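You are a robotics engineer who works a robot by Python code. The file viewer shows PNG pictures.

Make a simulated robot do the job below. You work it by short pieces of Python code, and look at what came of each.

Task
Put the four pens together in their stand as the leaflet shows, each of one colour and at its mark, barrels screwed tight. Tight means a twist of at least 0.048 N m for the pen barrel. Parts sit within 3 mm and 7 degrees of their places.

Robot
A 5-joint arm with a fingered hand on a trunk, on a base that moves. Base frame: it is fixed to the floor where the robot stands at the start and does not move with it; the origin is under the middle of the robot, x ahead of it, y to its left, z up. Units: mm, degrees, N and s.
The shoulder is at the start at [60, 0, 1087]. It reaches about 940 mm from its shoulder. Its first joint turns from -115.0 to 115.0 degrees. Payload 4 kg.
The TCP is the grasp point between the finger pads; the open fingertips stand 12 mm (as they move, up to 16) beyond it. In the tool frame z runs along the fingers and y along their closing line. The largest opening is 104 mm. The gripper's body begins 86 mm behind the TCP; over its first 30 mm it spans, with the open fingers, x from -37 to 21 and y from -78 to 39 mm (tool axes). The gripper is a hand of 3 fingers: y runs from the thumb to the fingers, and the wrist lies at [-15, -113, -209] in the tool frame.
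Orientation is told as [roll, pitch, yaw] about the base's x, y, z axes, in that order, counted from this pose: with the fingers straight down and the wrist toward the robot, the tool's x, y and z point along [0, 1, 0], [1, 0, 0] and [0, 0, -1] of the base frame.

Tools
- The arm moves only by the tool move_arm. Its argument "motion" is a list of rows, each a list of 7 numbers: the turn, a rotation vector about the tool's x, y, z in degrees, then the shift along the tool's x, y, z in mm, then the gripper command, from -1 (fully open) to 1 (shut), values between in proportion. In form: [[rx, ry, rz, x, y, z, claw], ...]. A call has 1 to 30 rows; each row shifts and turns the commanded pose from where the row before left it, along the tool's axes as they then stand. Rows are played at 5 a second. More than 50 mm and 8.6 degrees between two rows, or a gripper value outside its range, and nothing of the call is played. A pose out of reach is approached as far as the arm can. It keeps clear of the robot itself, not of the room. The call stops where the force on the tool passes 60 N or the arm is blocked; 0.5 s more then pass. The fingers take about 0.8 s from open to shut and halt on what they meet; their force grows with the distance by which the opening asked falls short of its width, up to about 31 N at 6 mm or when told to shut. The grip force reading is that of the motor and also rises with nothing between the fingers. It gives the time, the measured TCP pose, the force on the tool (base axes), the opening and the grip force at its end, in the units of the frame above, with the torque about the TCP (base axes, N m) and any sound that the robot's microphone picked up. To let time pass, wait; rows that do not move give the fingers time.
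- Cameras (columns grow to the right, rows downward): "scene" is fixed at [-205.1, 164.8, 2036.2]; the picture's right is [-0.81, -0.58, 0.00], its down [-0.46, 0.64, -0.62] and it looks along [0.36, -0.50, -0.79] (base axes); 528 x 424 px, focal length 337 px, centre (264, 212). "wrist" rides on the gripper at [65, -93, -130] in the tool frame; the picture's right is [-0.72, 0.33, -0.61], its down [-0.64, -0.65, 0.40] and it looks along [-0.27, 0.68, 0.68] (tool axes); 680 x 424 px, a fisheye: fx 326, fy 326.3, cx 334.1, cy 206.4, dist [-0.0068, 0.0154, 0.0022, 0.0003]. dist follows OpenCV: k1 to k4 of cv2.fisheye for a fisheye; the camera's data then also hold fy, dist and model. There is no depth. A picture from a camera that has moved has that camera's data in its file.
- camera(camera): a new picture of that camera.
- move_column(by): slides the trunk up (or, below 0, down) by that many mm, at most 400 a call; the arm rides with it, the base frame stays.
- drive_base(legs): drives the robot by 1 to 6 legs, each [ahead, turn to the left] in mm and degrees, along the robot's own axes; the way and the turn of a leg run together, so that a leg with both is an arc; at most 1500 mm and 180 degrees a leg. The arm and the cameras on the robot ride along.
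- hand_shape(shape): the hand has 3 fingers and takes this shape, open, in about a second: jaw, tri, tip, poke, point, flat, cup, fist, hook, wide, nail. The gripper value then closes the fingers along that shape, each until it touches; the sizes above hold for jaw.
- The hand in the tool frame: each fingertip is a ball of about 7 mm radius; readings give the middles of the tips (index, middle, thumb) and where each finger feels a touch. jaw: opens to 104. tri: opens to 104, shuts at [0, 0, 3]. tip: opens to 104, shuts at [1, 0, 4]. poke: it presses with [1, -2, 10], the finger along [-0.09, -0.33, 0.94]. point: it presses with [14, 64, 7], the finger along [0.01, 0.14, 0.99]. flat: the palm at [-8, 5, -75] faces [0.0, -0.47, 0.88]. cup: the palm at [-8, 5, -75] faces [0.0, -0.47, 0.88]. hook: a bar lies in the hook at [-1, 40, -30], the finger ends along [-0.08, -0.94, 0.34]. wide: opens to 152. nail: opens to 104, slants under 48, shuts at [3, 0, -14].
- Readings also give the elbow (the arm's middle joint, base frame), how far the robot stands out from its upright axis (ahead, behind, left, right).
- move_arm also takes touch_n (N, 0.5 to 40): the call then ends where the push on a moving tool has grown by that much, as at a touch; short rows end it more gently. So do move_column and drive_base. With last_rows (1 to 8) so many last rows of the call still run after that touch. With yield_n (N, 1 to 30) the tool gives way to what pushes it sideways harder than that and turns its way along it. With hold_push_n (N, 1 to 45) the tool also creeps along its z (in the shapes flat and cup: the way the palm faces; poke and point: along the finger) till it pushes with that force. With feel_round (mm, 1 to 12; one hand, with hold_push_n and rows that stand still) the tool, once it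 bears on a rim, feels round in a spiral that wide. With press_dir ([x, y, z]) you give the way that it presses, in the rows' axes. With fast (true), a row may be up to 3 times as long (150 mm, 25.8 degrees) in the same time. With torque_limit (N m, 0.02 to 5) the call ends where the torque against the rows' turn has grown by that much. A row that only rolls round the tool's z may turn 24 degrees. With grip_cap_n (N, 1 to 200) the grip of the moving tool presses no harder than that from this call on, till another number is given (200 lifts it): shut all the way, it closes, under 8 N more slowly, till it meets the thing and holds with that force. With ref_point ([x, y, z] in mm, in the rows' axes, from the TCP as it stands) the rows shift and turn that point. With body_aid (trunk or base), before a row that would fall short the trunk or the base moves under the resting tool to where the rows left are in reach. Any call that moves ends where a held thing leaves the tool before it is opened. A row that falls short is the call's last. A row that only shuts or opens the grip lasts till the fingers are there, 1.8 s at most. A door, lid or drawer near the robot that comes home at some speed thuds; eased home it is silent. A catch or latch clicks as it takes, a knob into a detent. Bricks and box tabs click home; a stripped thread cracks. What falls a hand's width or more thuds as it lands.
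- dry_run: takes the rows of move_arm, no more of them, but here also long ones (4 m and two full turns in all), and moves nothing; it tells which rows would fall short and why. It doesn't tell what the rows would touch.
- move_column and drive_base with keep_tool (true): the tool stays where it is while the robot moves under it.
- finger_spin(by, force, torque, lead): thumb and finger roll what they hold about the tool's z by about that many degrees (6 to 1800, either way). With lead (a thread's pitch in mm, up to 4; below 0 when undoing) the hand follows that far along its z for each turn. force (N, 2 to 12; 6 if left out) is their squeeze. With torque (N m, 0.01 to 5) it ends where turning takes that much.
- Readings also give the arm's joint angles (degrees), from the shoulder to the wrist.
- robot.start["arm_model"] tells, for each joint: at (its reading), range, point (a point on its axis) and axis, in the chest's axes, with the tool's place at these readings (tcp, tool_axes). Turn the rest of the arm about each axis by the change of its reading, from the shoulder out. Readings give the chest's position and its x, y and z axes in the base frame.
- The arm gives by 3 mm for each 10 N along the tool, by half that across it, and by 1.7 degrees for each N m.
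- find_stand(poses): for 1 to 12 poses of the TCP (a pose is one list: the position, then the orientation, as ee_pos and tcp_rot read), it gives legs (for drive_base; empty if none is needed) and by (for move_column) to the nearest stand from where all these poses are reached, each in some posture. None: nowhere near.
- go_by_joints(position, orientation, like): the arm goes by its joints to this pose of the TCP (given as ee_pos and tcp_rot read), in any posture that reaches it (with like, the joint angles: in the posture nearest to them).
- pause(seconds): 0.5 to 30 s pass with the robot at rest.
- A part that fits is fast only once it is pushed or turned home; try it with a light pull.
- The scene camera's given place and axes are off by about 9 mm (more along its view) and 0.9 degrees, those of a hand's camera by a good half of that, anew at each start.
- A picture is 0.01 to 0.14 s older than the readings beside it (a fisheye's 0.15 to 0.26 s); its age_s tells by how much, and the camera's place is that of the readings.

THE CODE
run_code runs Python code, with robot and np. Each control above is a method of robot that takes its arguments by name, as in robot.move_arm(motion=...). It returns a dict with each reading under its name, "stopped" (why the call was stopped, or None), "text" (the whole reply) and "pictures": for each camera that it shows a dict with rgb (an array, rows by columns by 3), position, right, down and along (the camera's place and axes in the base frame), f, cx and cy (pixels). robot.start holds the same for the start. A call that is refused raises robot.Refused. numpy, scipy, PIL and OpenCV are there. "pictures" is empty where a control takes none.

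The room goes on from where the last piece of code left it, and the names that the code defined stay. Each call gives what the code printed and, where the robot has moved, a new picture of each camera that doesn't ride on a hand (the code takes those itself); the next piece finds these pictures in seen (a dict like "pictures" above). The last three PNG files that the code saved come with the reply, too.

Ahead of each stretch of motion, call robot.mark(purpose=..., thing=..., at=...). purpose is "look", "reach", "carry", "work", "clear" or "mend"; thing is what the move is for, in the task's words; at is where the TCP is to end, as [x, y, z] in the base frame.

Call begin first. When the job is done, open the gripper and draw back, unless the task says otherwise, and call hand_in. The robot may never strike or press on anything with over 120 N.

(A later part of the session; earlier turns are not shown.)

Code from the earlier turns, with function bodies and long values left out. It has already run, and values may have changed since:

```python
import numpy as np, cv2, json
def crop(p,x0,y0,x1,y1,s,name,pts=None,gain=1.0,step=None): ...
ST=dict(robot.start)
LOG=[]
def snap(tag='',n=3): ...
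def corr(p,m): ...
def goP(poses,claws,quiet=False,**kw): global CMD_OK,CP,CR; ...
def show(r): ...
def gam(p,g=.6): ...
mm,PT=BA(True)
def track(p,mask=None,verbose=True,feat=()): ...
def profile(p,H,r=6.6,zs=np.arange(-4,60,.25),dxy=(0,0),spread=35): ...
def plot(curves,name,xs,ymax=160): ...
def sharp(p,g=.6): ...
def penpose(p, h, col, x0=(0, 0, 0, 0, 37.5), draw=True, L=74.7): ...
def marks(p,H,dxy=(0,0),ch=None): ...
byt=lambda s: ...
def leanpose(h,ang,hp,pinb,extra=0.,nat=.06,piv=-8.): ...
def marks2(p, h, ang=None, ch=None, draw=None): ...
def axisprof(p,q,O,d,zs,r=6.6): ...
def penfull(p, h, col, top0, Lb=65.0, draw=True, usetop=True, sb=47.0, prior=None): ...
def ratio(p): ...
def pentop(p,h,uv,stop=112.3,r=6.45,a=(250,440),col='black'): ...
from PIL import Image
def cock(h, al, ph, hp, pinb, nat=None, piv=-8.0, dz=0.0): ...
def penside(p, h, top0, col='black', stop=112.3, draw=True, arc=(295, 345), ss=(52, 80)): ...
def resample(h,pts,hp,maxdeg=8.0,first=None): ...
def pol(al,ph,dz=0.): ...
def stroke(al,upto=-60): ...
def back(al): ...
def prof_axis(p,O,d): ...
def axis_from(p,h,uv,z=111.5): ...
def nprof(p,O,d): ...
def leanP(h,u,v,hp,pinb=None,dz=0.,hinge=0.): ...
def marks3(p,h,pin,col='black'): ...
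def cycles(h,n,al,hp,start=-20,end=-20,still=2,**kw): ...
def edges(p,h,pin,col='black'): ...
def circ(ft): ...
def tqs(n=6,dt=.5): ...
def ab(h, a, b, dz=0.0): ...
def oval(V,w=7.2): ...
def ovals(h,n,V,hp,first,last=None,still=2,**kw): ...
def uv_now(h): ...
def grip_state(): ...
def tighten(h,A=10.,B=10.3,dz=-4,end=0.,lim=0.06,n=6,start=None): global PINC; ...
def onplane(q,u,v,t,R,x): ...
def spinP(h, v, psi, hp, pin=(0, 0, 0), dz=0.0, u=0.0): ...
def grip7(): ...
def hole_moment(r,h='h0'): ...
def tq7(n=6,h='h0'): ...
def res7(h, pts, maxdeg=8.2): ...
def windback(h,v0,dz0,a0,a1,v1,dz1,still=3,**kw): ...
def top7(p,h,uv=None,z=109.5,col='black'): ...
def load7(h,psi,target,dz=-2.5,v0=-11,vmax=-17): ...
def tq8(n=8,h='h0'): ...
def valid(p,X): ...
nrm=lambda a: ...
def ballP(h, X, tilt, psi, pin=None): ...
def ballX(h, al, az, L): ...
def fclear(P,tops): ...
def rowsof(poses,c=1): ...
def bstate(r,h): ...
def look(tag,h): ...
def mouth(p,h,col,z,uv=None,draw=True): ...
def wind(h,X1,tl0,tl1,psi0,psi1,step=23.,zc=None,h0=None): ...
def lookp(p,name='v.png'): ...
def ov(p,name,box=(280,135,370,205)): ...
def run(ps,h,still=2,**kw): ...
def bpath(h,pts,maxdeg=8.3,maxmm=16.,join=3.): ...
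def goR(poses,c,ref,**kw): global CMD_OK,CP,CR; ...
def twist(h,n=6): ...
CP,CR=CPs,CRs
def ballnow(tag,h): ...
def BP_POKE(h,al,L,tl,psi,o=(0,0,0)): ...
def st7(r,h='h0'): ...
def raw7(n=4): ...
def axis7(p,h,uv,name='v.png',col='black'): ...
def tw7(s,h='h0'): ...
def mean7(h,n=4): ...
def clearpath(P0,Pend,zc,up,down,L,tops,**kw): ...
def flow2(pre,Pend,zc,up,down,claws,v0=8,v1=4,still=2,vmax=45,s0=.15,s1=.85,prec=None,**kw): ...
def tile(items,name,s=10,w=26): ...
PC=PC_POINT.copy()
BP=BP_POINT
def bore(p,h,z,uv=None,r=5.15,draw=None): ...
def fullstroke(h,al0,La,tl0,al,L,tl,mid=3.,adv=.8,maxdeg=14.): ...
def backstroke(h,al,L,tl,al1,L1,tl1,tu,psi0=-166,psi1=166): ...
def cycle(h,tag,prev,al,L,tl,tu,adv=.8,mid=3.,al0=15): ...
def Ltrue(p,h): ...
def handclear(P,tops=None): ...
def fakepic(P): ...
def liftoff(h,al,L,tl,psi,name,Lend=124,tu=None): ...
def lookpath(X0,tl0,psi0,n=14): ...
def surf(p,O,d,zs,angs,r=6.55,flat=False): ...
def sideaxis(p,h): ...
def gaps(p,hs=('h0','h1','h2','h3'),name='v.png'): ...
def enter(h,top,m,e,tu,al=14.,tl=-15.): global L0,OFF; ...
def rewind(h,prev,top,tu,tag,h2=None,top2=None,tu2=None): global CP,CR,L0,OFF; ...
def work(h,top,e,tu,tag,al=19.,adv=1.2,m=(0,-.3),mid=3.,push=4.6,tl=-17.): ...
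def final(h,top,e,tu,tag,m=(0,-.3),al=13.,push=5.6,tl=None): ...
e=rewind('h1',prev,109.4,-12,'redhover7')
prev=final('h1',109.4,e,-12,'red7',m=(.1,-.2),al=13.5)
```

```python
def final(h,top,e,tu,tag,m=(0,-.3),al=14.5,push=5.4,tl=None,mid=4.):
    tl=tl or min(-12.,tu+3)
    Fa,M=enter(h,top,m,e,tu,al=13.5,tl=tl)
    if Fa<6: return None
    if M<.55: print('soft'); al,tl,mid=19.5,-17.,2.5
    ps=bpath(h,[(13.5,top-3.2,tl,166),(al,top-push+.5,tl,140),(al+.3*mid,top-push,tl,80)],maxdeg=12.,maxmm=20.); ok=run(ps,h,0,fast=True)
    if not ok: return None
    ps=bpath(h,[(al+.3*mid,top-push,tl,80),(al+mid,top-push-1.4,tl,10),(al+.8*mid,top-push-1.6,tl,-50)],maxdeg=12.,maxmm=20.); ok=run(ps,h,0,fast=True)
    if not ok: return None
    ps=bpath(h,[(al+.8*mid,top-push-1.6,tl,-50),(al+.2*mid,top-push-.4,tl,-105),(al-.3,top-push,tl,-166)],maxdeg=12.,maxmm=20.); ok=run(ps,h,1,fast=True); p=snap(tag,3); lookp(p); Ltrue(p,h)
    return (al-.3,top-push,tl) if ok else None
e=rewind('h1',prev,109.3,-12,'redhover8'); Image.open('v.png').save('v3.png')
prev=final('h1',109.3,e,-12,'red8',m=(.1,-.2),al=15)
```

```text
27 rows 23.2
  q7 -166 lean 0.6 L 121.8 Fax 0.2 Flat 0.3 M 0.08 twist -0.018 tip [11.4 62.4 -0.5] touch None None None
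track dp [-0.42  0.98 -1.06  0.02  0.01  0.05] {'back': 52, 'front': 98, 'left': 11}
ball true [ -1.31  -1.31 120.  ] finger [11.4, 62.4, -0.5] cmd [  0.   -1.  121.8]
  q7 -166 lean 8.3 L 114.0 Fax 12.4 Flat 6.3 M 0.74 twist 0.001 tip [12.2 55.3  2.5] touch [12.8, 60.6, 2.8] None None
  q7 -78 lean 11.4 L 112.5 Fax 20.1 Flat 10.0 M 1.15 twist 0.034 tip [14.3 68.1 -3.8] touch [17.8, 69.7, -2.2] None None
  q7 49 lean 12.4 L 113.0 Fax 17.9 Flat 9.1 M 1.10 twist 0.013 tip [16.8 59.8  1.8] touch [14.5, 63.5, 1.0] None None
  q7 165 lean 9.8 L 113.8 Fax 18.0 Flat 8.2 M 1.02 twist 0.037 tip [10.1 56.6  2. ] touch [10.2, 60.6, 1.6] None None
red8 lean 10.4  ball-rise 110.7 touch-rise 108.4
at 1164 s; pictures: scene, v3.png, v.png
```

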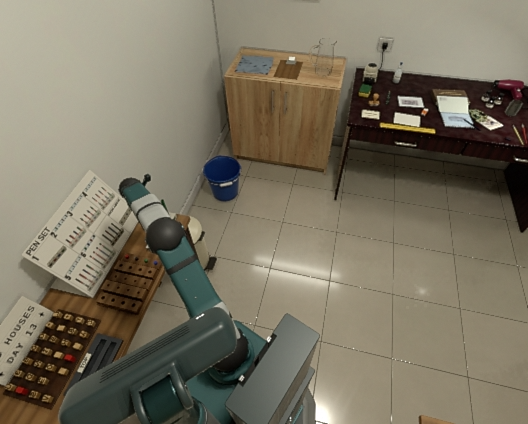

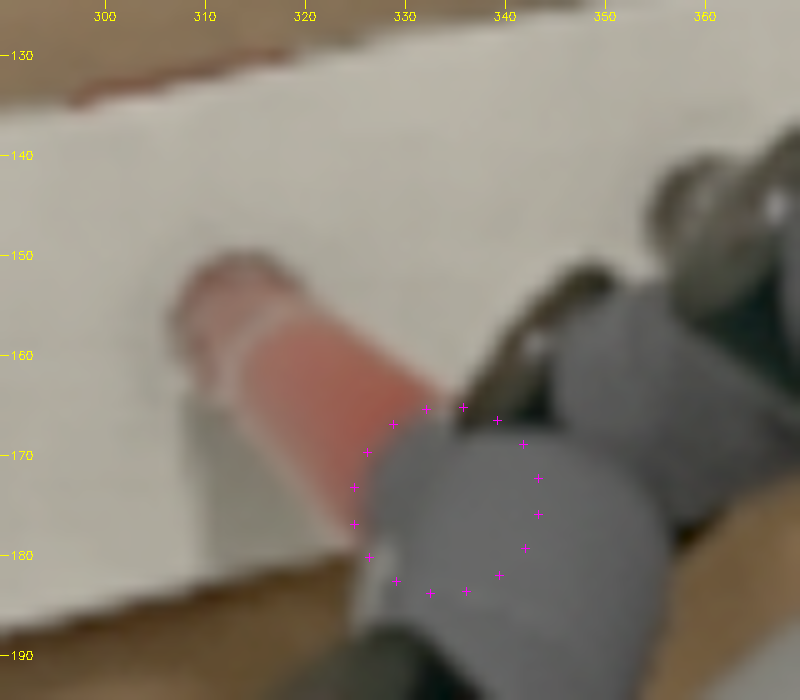

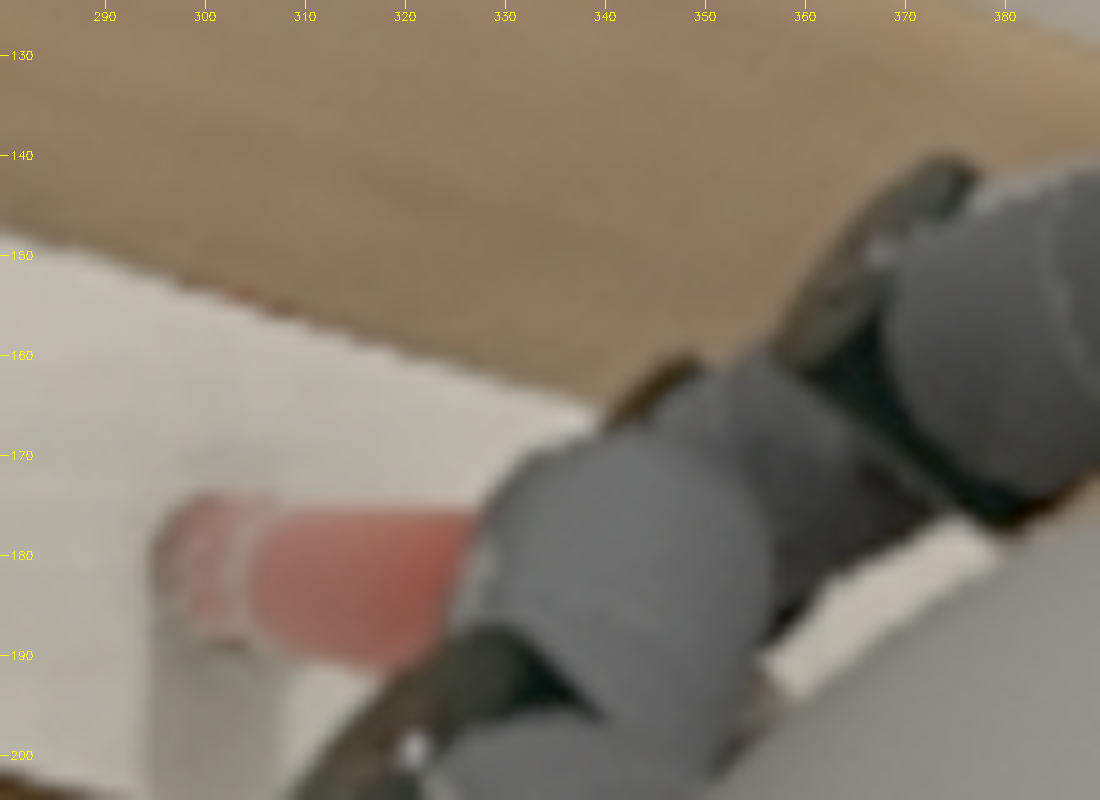

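```python
robot.mark(purpose='reach',thing='black pen barrel',at=[float(v) for v in ballP('h0',PT['h0']+[0,-1,122],-12,166)[0]])
e=rewind('h1',prev,109.3,-12,'blackhover5','h0',109.5,-12); Image.open('v.png').save('v3.png')
```

```text
27 rows 23.2
  q7 -166 lean 1.7 L 120.7 Fax 0.3 Flat 0.2 M 0.04 twist -0.014 tip [14.6 63.3 -0.3] touch None None None
track dp [-0.82  0.36 -1.57  0.01  0.02  0.04] {'back': 70, 'front': 98, 'left': 15}
ball true [ -0.23  -1.84 119.5 ] finger [14.6, 63.3, -0.3] cmd [  0.  -1. 122.]
at 1169 s; pictures: scene, v.png, v3.png
```

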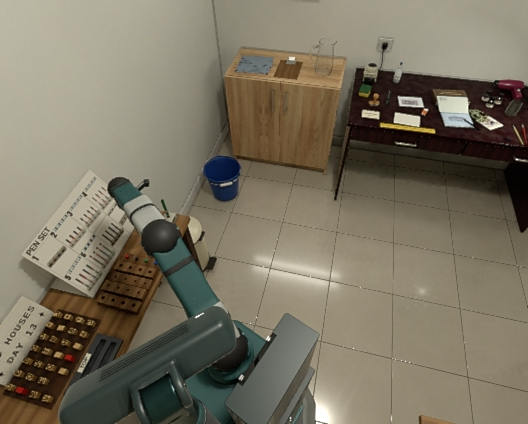

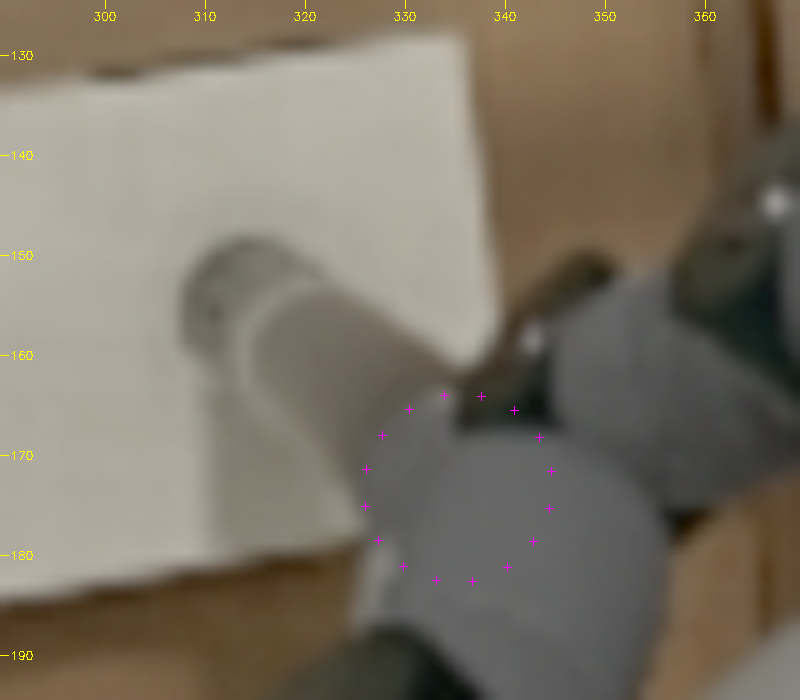

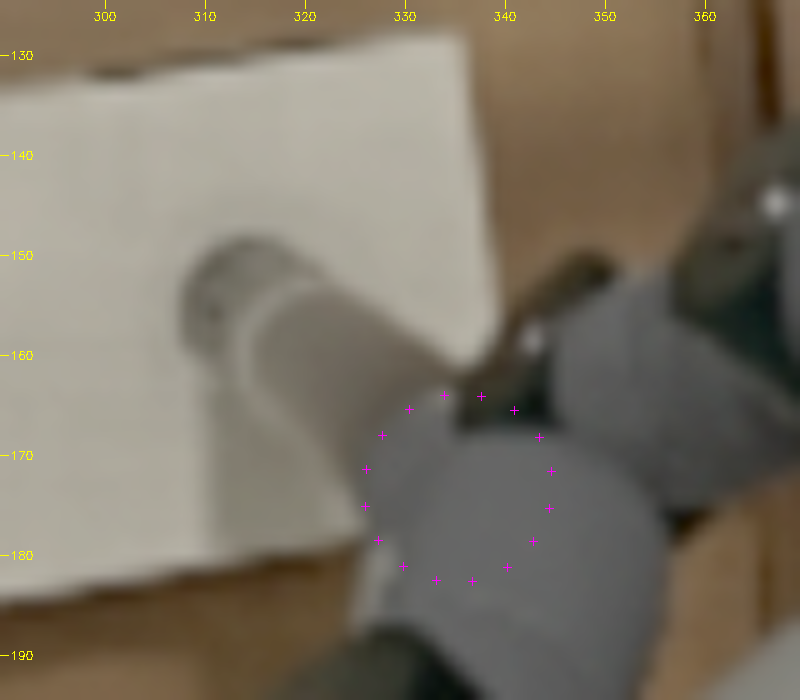

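```python
robot.mark(purpose='work',thing='black pen barrel',at=[float(v) for v in BP('h0',13,104,-12,-166)[0]])
prev=final('h0',109.4,e,-12,'black5',m=(-.6,0),al=13.5,mid=3.5); Image.open('v.png').save('v2.png')
if prev:
    robot.mark(purpose='reach',thing='green pen barrel',at=[float(v) for v in ballP('h3',PT['h3']+[0,-1,123],-20,166)[0]])
    e=rewind('h0',prev,109.3,-12,'greenhover5','h3',110.9,-20)
```

```text
q7 -166 lean 8.7 L 115.2 Fax 12.8 Flat 6.7 M 0.84 twist -0.029 tip [12.1 56.2  1.6] touch [10.4, 62.4, 2.0] None None
  q7 -78 lean 11.8 L 113.2 Fax 20.5 Flat 9.3 M 1.16 twist 0.030 tip [16.3 71.3 -6.4] touch [18.3, 74.8, -5.6] None None
  q7 49 lean 10.8 L 114.0 Fax 18.4 Flat 7.7 M 0.93 twist 0.030 tip [17.2 60.8 -0.5] touch [15.6, 64.1, 1.2] None None
  q7 165 lean 9.4 L 112.6 Fax 20.2 Flat 7.8 M 0.90 twist -0.018 tip [10.4 58.1  3.5] touch [9.8, 60.8, 3.3] None None
black5 lean 9.7  ball-rise 109.8 touch-rise 108.2
27 rows 23.0
  q7 -166 lean 2.3 L 124.8 Fax -0.1 Flat 0.3 M 0.05 twist 0.010 tip [14.5 62.7 -0.3] touch None None None
track dp [ 0.11  0.23 -0.91  0.01  0.   -0.07] {'back': 16, 'front': 96, 'left': 15}
ball true [  1.43  -3.74 123.7 ] finger [14.5, 62.7, -0.3] cmd [  0.   -1.  123.4]
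at 1185 s; pictures: scene, v2.png, v.png
```

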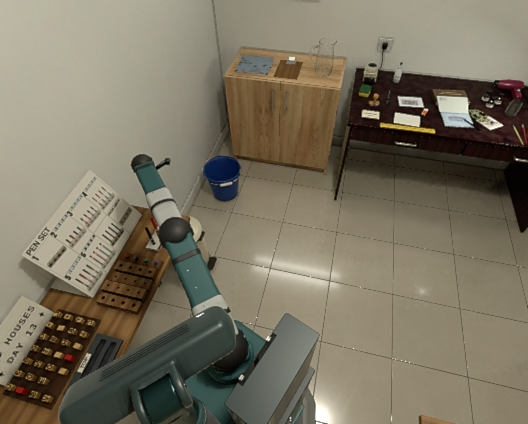

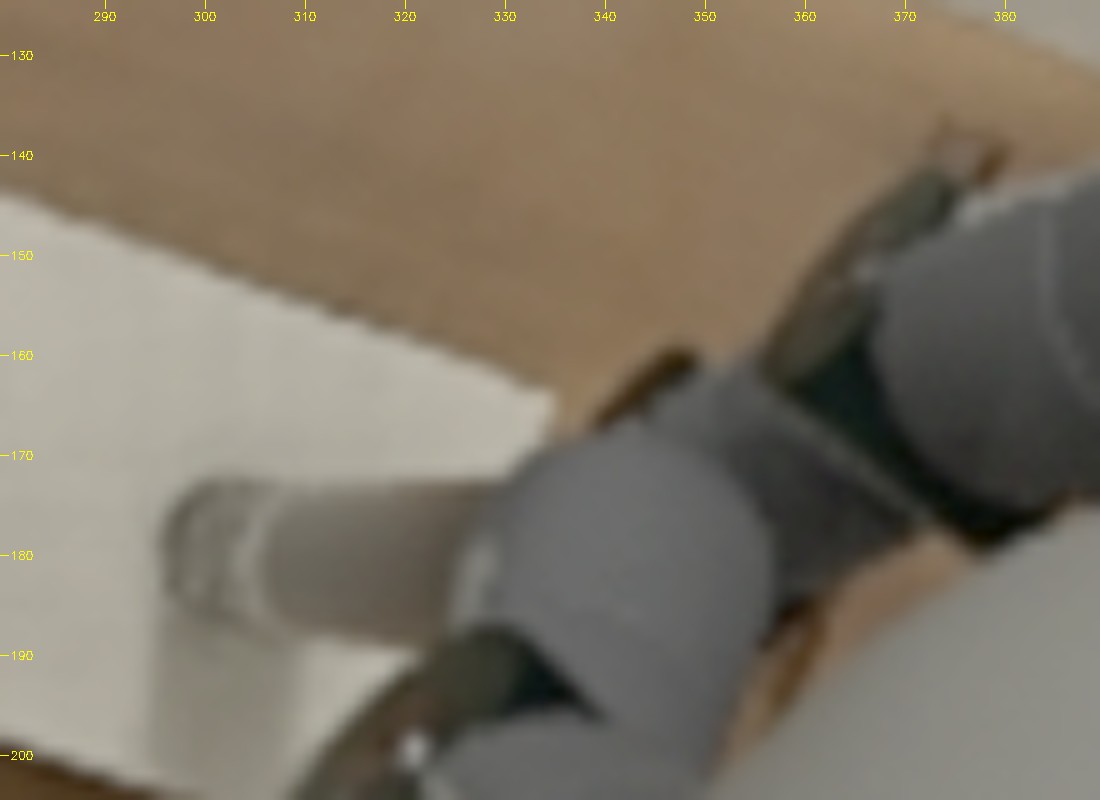

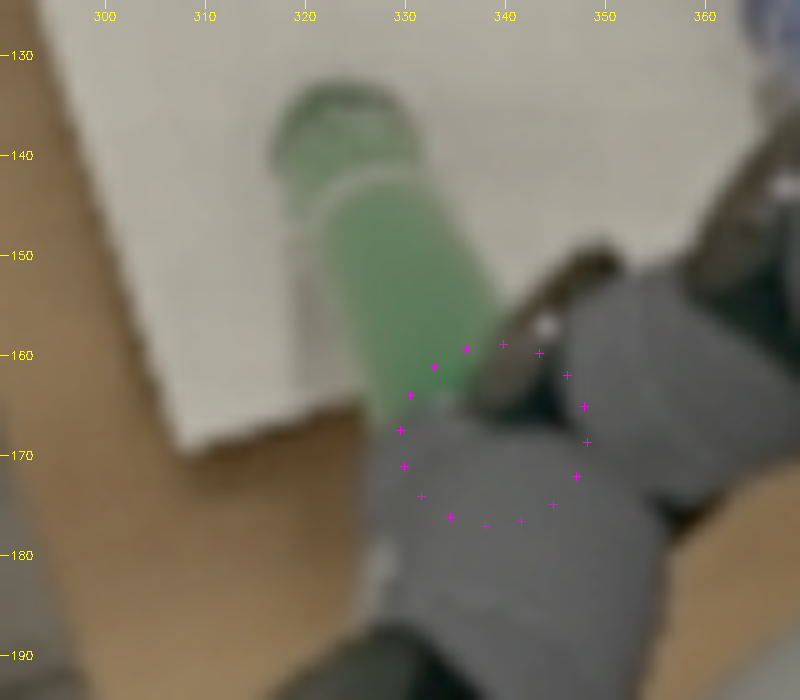

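```python
robot.mark(purpose='work',thing='green pen barrel',at=[float(v) for v in BP('h3',17,105,-17,-166)[0]])
prev=work('h3',110.9,e,-20,'green5',al=17.5,adv=.7,m=(1.2,-1.1),tl=-17)
if prev: e=rewind('h3',prev,110.2,-20,'greenhover6')
```

```text
q7 -166 lean 11.7 L 116.0 Fax 11.9 Flat 3.6 M 0.45 twist -0.026 tip [13.  59.6  1.1] touch [12.9, 63.0, 1.8] None None
green5a lean 11.5  ball-rise 113.9 touch-rise 111.1
  q7 166 lean 14.9 L 114.8 Fax 12.6 Flat 4.3 M 0.54 twist 0.050 tip [13.2 60.6  0.4] touch [11.6, 64.1, 1.7] None None
green5b lean 15.2  ball-rise 112.0 touch-rise 108.7
27 rows 23.0
  q7 -166 lean 1.2 L 123.8 Fax -0.4 Flat 0.3 M 0.04 twist -0.009 tip [12.1 62.8 -0.2] touch None None None
track dp [ 0.24 -0.19 -0.41 -0.01 -0.01 -0.  ] {'back': 13, 'front': 98, 'left': 16}
ball true [ -0.47  -3.14 122.16] finger [12.1, 62.8, -0.2] cmd [  0.   -1.  122.7]
at 1199 s; pictures: scene, v2.png, v.png
```

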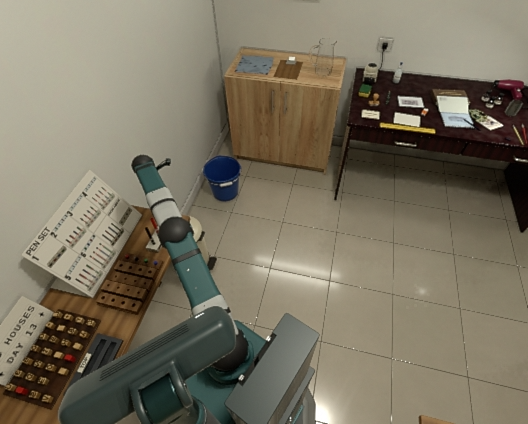

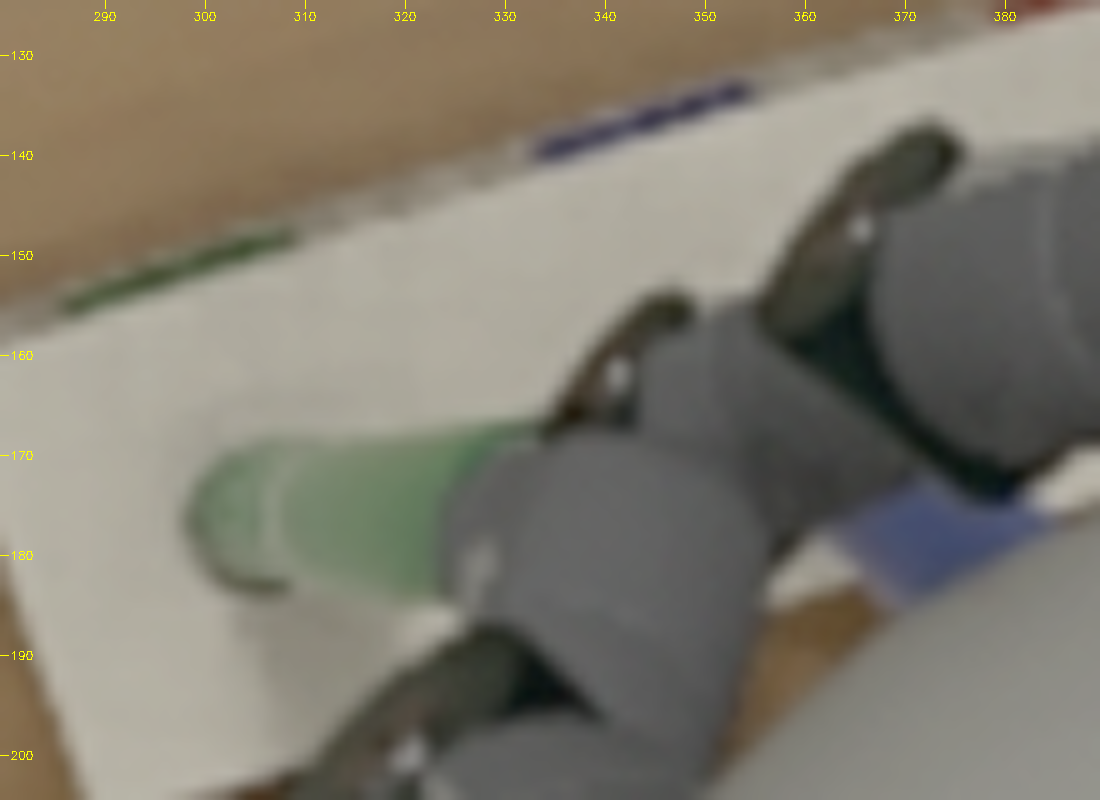

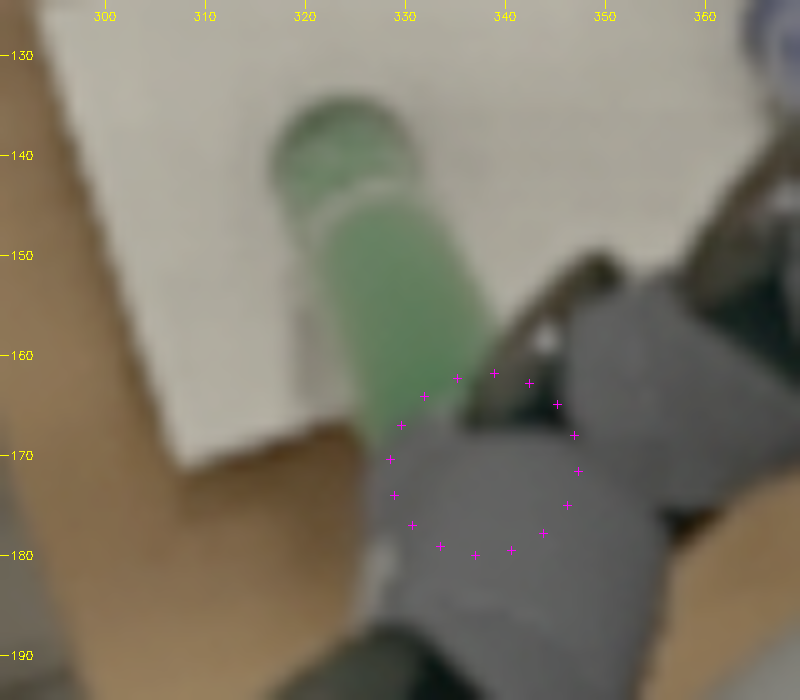

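```python
prev=work('h3',110.2,e,-20,'green6',al=17,adv=.6,m=(1.,-1.3),tl=-17)
if prev:
    e=rewind('h3',prev,109.7,-20,'greenhover7'); Image.open('v.png').save('v3.png')
    Fa,M=enter('h3',109.7,(1.,-1.3),e,-20,al=14,tl=-17); p=snap('green7a',3); Ltrue(p,'h3')
    if Fa>6:
        ps=fullstroke('h3',14,106.5,-17,15.5,104.7,-17,mid=3.,adv=.3); ok=run(ps,'h3',2,fast=True); p=snap('green7b',3); lookp(p); Ltrue(p,'h3'); prev=(15.5,104.4,-17) if ok else None
```

```text
q7 -166 lean 12.7 L 113.6 Fax 13.6 Flat 4.0 M 0.50 twist -0.015 tip [12.5 63.8  0.7] touch [13.2, 67.3, 1.3] None None
green6a lean 12.8  ball-rise 111.2 touch-rise 108.5
  q7 165 lean 10.4 L 114.3 Fax 12.3 Flat 7.3 M 1.00 twist -0.028 tip [ 8.9 54.9  3.7] touch [7.0, 60.7, 3.4] None None
green6b lean 10.4  ball-rise 112.5 touch-rise 108.6
27 rows 23.0
  q7 -166 lean 2.1 L 123.1 Fax 0.3 Flat 0.2 M 0.04 twist -0.034 tip [13.9 62.6  0.7] touch None None None
track dp [-0.26  0.16 -0.73 -0.    0.01  0.01] {'back': 13, 'front': 96, 'left': 16}
ball true [  1.62  -2.95 122.18] finger [13.9, 62.6, 0.7] cmd [  0.   -1.  122.2]
  q7 -166 lean 9.4 L 114.7 Fax 12.1 Flat 5.9 M 0.73 twist 0.014 tip [12.  56.9  2.3] touch [14.0, 62.4, 3.5] None None
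green7a lean 9.2  ball-rise 112.6 touch-rise 107.8
  q7 165 lean 9.6 L 115.6 Fax 12.6 Flat 7.2 M 0.92 twist 0.006 tip [ 8.8 53.8  1.8] touch [7.9, 60.1, 2.0] None None
green7b lean 9.8  ball-rise 113.5 touch-rise 108.9
at 1222 s; pictures: scene, v2.png, v3.png, v.png
```

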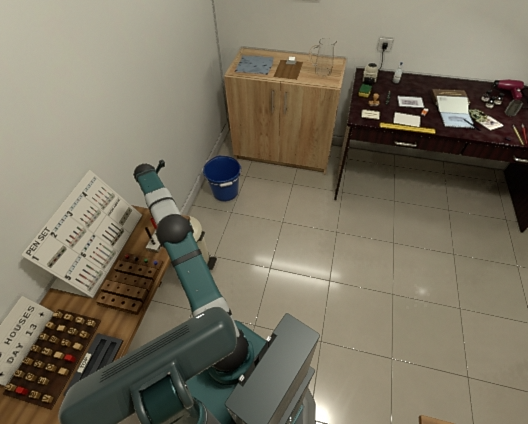

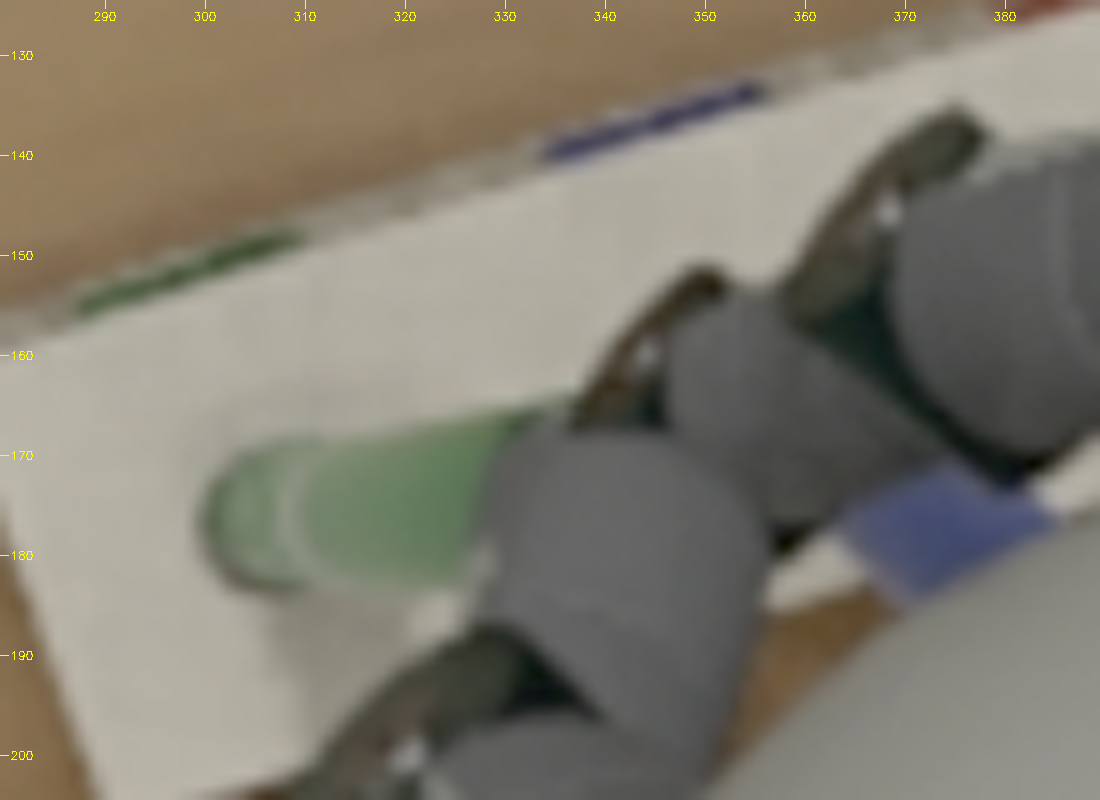

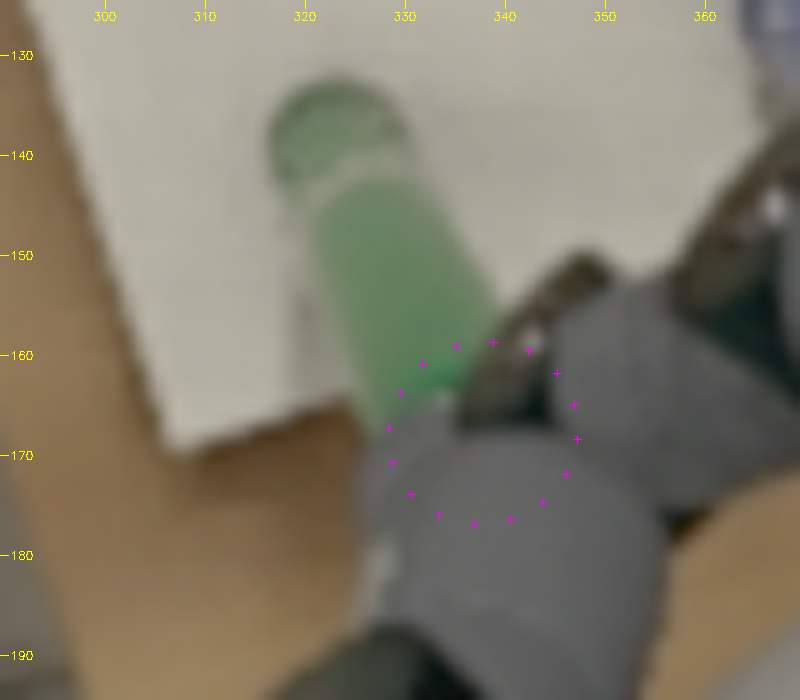

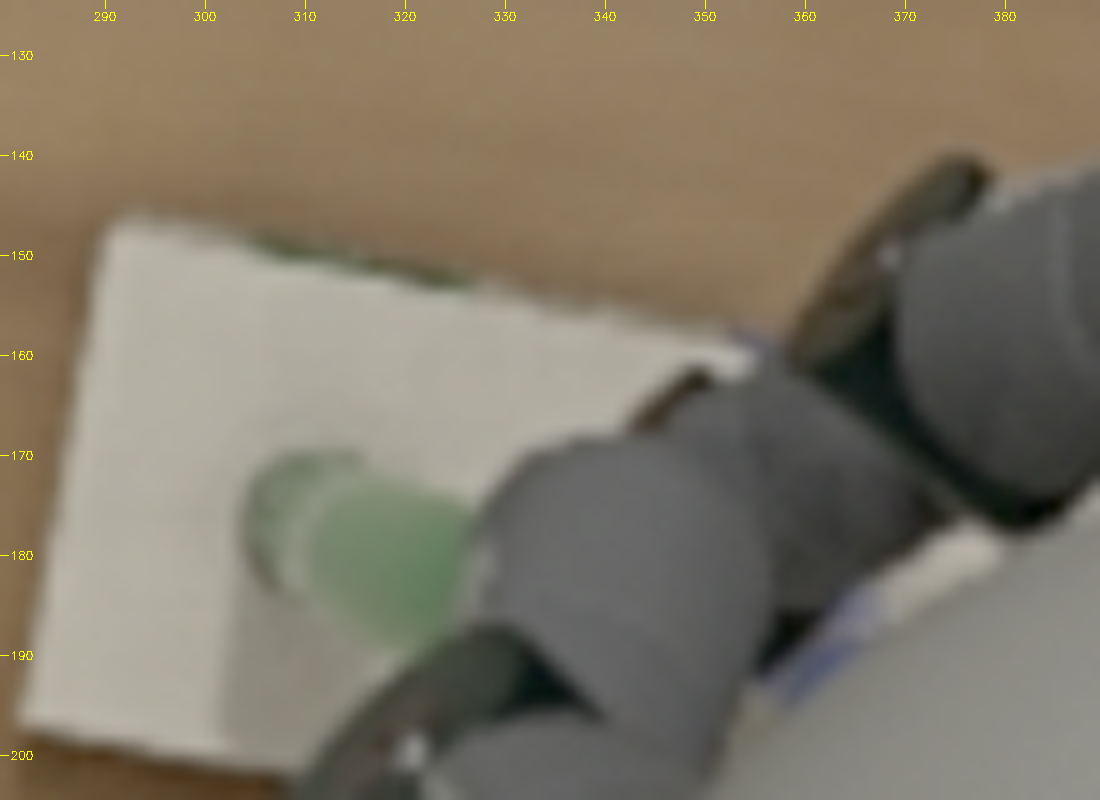

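```python
e=rewind('h3',prev,109.5,-20,'greenhover8'); Image.open('v.png').save('v3.png')
prev=final('h3',109.3,e,-20,'green8',m=(1.,-1.3),al=15,push=6.4,tl=-15,mid=3.5)
```

```text
27 rows 23.0
  q7 -166 lean 1.6 L 120.7 Fax -0.2 Flat 0.3 M 0.10 twist -0.005 tip [14.5 63.6 -0.1] touch None None None
track dp [ 0.15 -0.25 -0.91 -0.02 -0.    0.02] {'back': 17, 'front': 96, 'left': 16}
ball true [  1.46  -3.65 119.92] finger [14.5, 63.6, -0.1] cmd [  0.  -1. 122.]
  q7 -166 lean 9.6 L 118.3 Fax 16.0 Flat 5.0 M 0.61 twist 0.027 tip [12.1 56.7  0.6] touch [16.6, 61.1, 7.4] None None
  q7 -78 lean 10.9 L 117.9 Fax 33.3 Flat 11.2 M 1.43 twist 0.041 tip [12.8 68.4 -1.9] touch [15.8, 73.9, 1.9] None None
  q7 50 lean 16.8 L 99.6 Fax -0.0 Flat 0.9 M 0.12 twist -0.058 tip [14.  62.9  0.3] touch None None None
at 1236 s; pictures: scene, v.png, v3.png
```

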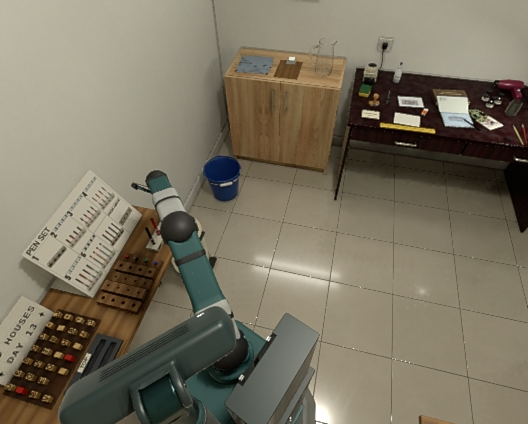

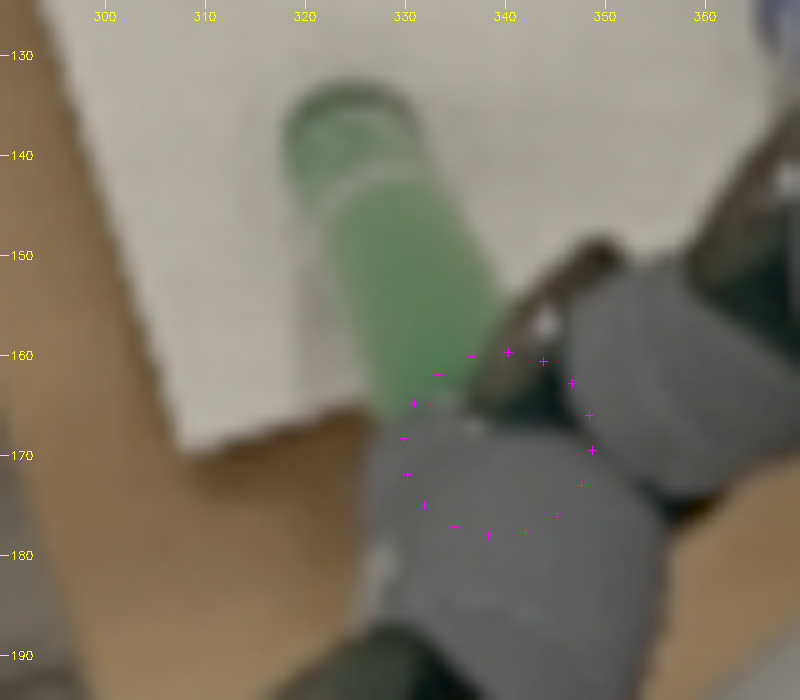

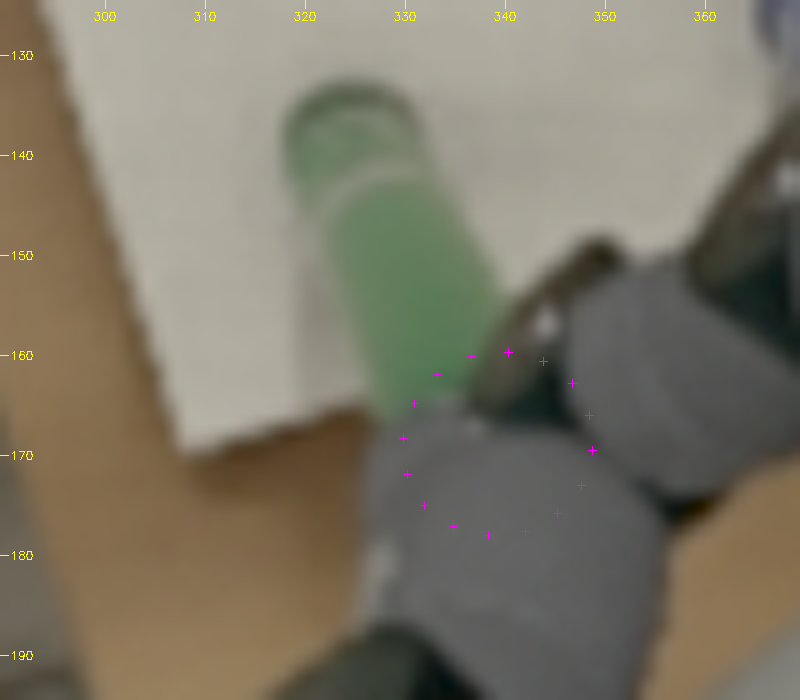

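```python
p=snap('greenslip',4); track(p); Image.fromarray(cv2.resize(gam(p,.6),None,fx=2,fy=2,interpolation=cv2.INTER_CUBIC)).save('v2.png'); show(LOG[-1]); crop(gam(p,.6),250,100,400,220,7,'v.png')
```

```text
track dp [-2.41 -0.78  0.46 -0.02  0.02  0.36] {'back': 82, 'front': 72, 'left': 14}
    fingertips: [[14.0, 62.9, 0.3], [-9.8, -6.8, -56.7], [18.4, 30.5, -26.4]]
at 1236 s; pictures: v2.png, v.png
```

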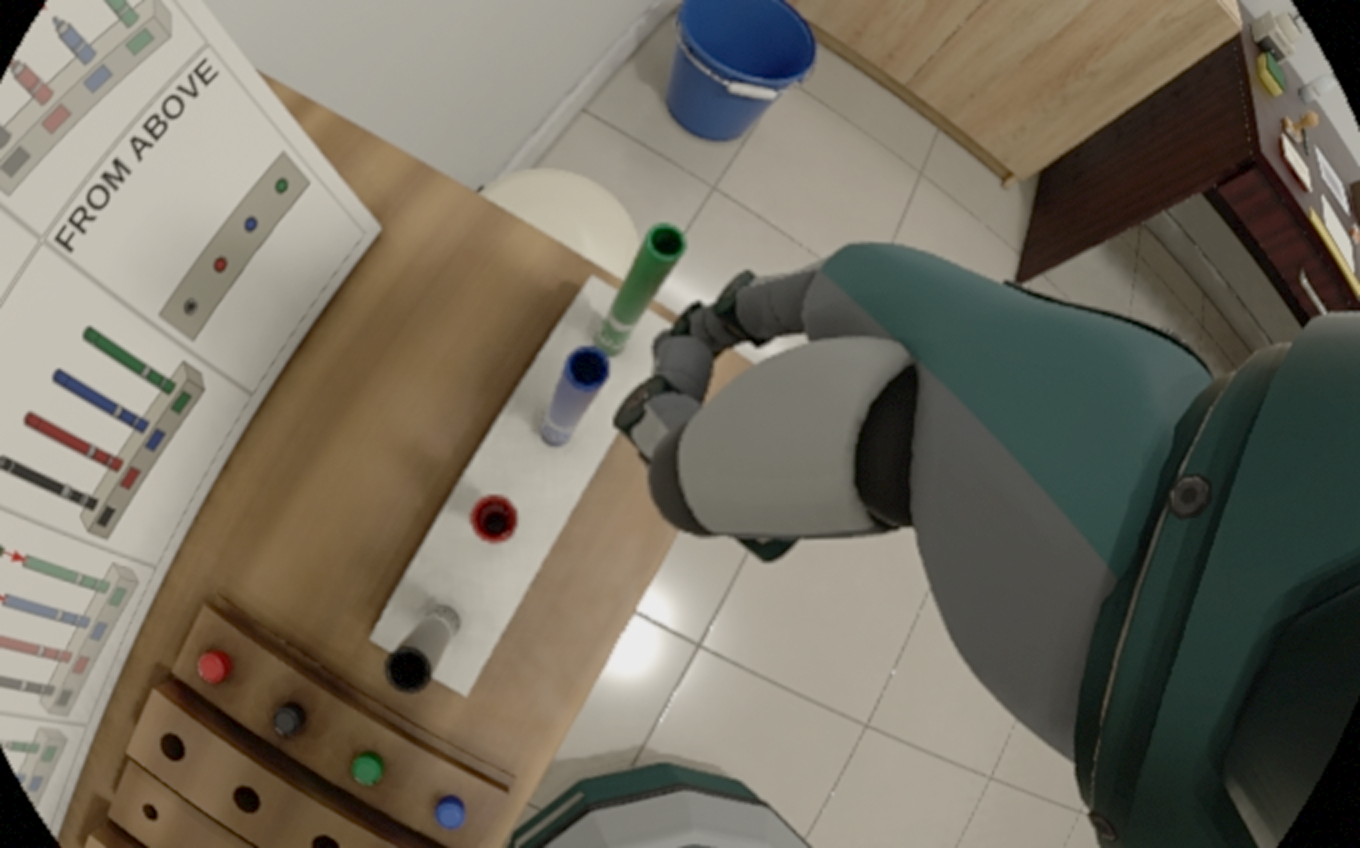

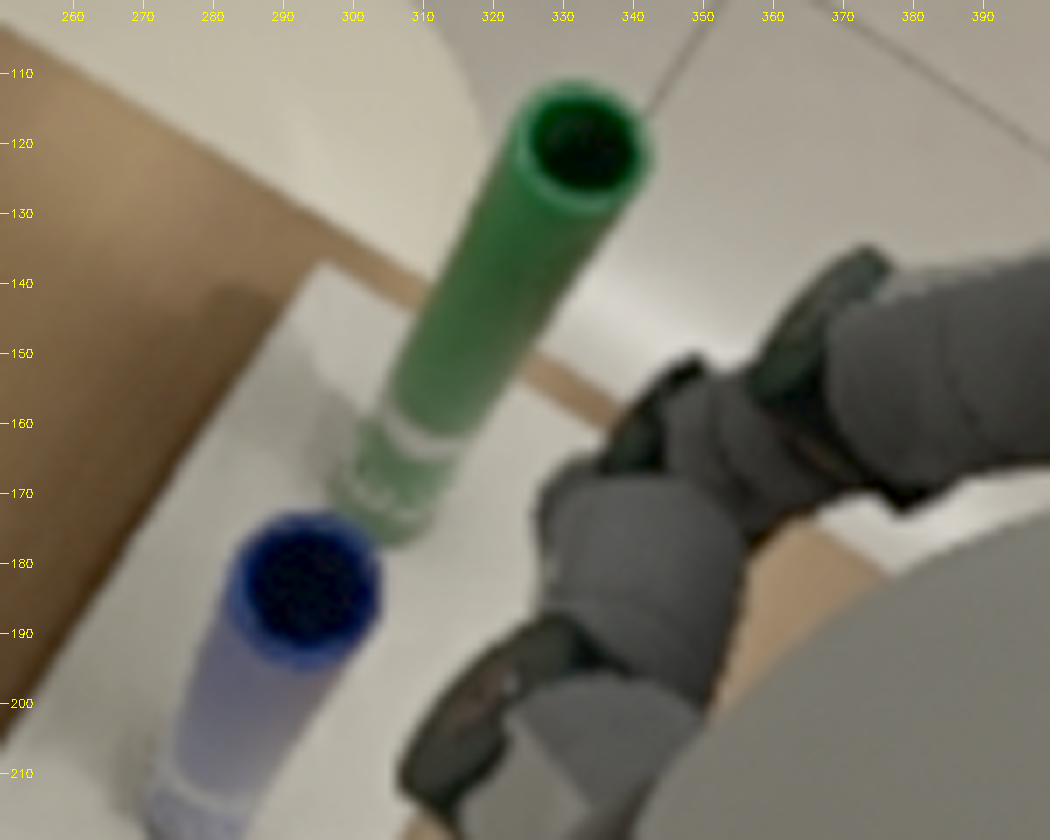

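```python
import inspect
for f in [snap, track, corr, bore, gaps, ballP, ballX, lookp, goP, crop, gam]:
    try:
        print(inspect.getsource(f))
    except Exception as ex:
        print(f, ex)
p=snap('g_after',6); track(p)
from PIL import Image
Image.fromarray(gam(p,.7)).resize((1360,848),Image.LANCZOS).save('a.png')
print(ST['ee_pos'],ST['tcp_rot'],ST['joint angles'], CP+CR@PC-PT['h3'])
```

```text
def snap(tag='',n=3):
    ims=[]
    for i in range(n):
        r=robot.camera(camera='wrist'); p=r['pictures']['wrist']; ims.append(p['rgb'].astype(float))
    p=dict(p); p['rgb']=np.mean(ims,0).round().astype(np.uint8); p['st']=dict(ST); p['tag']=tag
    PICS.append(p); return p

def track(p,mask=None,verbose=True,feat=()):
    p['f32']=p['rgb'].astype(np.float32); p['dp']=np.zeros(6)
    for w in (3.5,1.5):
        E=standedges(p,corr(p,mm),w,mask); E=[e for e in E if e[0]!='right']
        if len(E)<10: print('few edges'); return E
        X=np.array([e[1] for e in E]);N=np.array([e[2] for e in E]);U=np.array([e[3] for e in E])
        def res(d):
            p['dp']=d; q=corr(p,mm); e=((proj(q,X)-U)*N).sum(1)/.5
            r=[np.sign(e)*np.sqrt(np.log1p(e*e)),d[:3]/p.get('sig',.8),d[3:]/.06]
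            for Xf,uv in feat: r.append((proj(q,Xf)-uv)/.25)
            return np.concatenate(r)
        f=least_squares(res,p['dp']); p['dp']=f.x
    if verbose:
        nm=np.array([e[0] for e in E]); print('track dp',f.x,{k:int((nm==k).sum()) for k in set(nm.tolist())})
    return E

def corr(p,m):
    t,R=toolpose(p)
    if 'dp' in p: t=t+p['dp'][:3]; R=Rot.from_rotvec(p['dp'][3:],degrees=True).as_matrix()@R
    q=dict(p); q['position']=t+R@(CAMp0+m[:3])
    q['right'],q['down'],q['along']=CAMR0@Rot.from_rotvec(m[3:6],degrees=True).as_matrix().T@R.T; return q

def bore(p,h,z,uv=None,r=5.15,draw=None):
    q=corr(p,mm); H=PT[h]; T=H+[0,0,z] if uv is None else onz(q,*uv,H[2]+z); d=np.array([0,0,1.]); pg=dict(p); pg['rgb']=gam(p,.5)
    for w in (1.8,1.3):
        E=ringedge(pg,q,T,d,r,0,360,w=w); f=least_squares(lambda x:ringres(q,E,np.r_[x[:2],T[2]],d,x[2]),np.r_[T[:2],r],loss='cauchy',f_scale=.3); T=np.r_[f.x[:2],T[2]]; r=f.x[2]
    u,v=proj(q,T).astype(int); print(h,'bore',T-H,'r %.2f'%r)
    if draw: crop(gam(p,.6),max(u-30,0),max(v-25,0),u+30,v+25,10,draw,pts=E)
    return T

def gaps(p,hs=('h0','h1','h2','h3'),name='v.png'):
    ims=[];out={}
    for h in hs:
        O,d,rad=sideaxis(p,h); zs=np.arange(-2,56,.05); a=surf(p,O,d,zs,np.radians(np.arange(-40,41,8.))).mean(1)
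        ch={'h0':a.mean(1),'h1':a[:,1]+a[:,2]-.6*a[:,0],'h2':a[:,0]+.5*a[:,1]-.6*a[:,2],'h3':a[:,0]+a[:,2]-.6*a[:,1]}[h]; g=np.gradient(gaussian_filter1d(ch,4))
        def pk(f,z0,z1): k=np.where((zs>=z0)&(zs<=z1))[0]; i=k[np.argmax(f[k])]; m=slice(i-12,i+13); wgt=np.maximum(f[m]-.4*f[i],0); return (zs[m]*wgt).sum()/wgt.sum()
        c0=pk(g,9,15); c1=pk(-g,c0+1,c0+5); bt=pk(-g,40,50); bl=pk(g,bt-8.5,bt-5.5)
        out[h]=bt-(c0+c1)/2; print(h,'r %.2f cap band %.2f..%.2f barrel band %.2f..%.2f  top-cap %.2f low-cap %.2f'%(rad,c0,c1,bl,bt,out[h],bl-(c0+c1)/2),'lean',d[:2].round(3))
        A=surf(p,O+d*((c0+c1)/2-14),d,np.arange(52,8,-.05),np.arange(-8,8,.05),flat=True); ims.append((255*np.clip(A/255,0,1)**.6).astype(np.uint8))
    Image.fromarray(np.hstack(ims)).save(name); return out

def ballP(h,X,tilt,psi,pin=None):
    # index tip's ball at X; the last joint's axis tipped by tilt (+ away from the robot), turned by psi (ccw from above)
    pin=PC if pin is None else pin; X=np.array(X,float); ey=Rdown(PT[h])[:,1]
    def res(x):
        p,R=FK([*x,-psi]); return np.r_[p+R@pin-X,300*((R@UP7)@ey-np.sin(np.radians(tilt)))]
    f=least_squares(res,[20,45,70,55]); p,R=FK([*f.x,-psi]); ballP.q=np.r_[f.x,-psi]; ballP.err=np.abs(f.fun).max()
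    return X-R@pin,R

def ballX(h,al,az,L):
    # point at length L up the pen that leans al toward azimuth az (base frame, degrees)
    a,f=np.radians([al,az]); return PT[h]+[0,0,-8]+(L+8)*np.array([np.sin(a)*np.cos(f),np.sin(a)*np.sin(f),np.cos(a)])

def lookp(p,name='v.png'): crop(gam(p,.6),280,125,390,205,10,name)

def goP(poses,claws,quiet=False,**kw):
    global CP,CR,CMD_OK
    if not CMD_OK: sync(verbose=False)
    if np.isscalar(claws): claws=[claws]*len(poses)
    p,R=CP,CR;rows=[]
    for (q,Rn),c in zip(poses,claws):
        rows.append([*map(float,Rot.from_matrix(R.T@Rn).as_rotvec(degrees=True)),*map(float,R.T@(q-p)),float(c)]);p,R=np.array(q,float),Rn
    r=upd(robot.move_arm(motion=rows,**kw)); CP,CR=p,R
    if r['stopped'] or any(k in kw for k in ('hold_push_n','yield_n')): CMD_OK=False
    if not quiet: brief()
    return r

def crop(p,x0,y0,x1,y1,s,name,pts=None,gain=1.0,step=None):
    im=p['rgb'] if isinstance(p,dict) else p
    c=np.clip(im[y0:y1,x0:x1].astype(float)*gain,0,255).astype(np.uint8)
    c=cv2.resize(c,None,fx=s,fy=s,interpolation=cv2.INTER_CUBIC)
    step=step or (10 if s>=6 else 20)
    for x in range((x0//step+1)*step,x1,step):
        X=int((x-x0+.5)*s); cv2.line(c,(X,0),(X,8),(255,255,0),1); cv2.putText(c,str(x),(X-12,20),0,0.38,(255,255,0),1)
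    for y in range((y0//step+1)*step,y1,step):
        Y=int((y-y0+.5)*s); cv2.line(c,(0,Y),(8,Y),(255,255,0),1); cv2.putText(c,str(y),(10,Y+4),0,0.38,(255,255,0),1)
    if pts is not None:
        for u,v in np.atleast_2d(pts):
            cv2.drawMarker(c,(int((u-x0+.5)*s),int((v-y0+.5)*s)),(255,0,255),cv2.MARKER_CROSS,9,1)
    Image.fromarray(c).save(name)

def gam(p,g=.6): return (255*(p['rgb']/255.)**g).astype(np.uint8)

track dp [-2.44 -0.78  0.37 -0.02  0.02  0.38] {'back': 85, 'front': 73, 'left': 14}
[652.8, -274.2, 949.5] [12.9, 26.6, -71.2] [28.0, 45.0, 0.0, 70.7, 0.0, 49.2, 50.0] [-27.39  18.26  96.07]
at 1236 s; pictures: a.png
```

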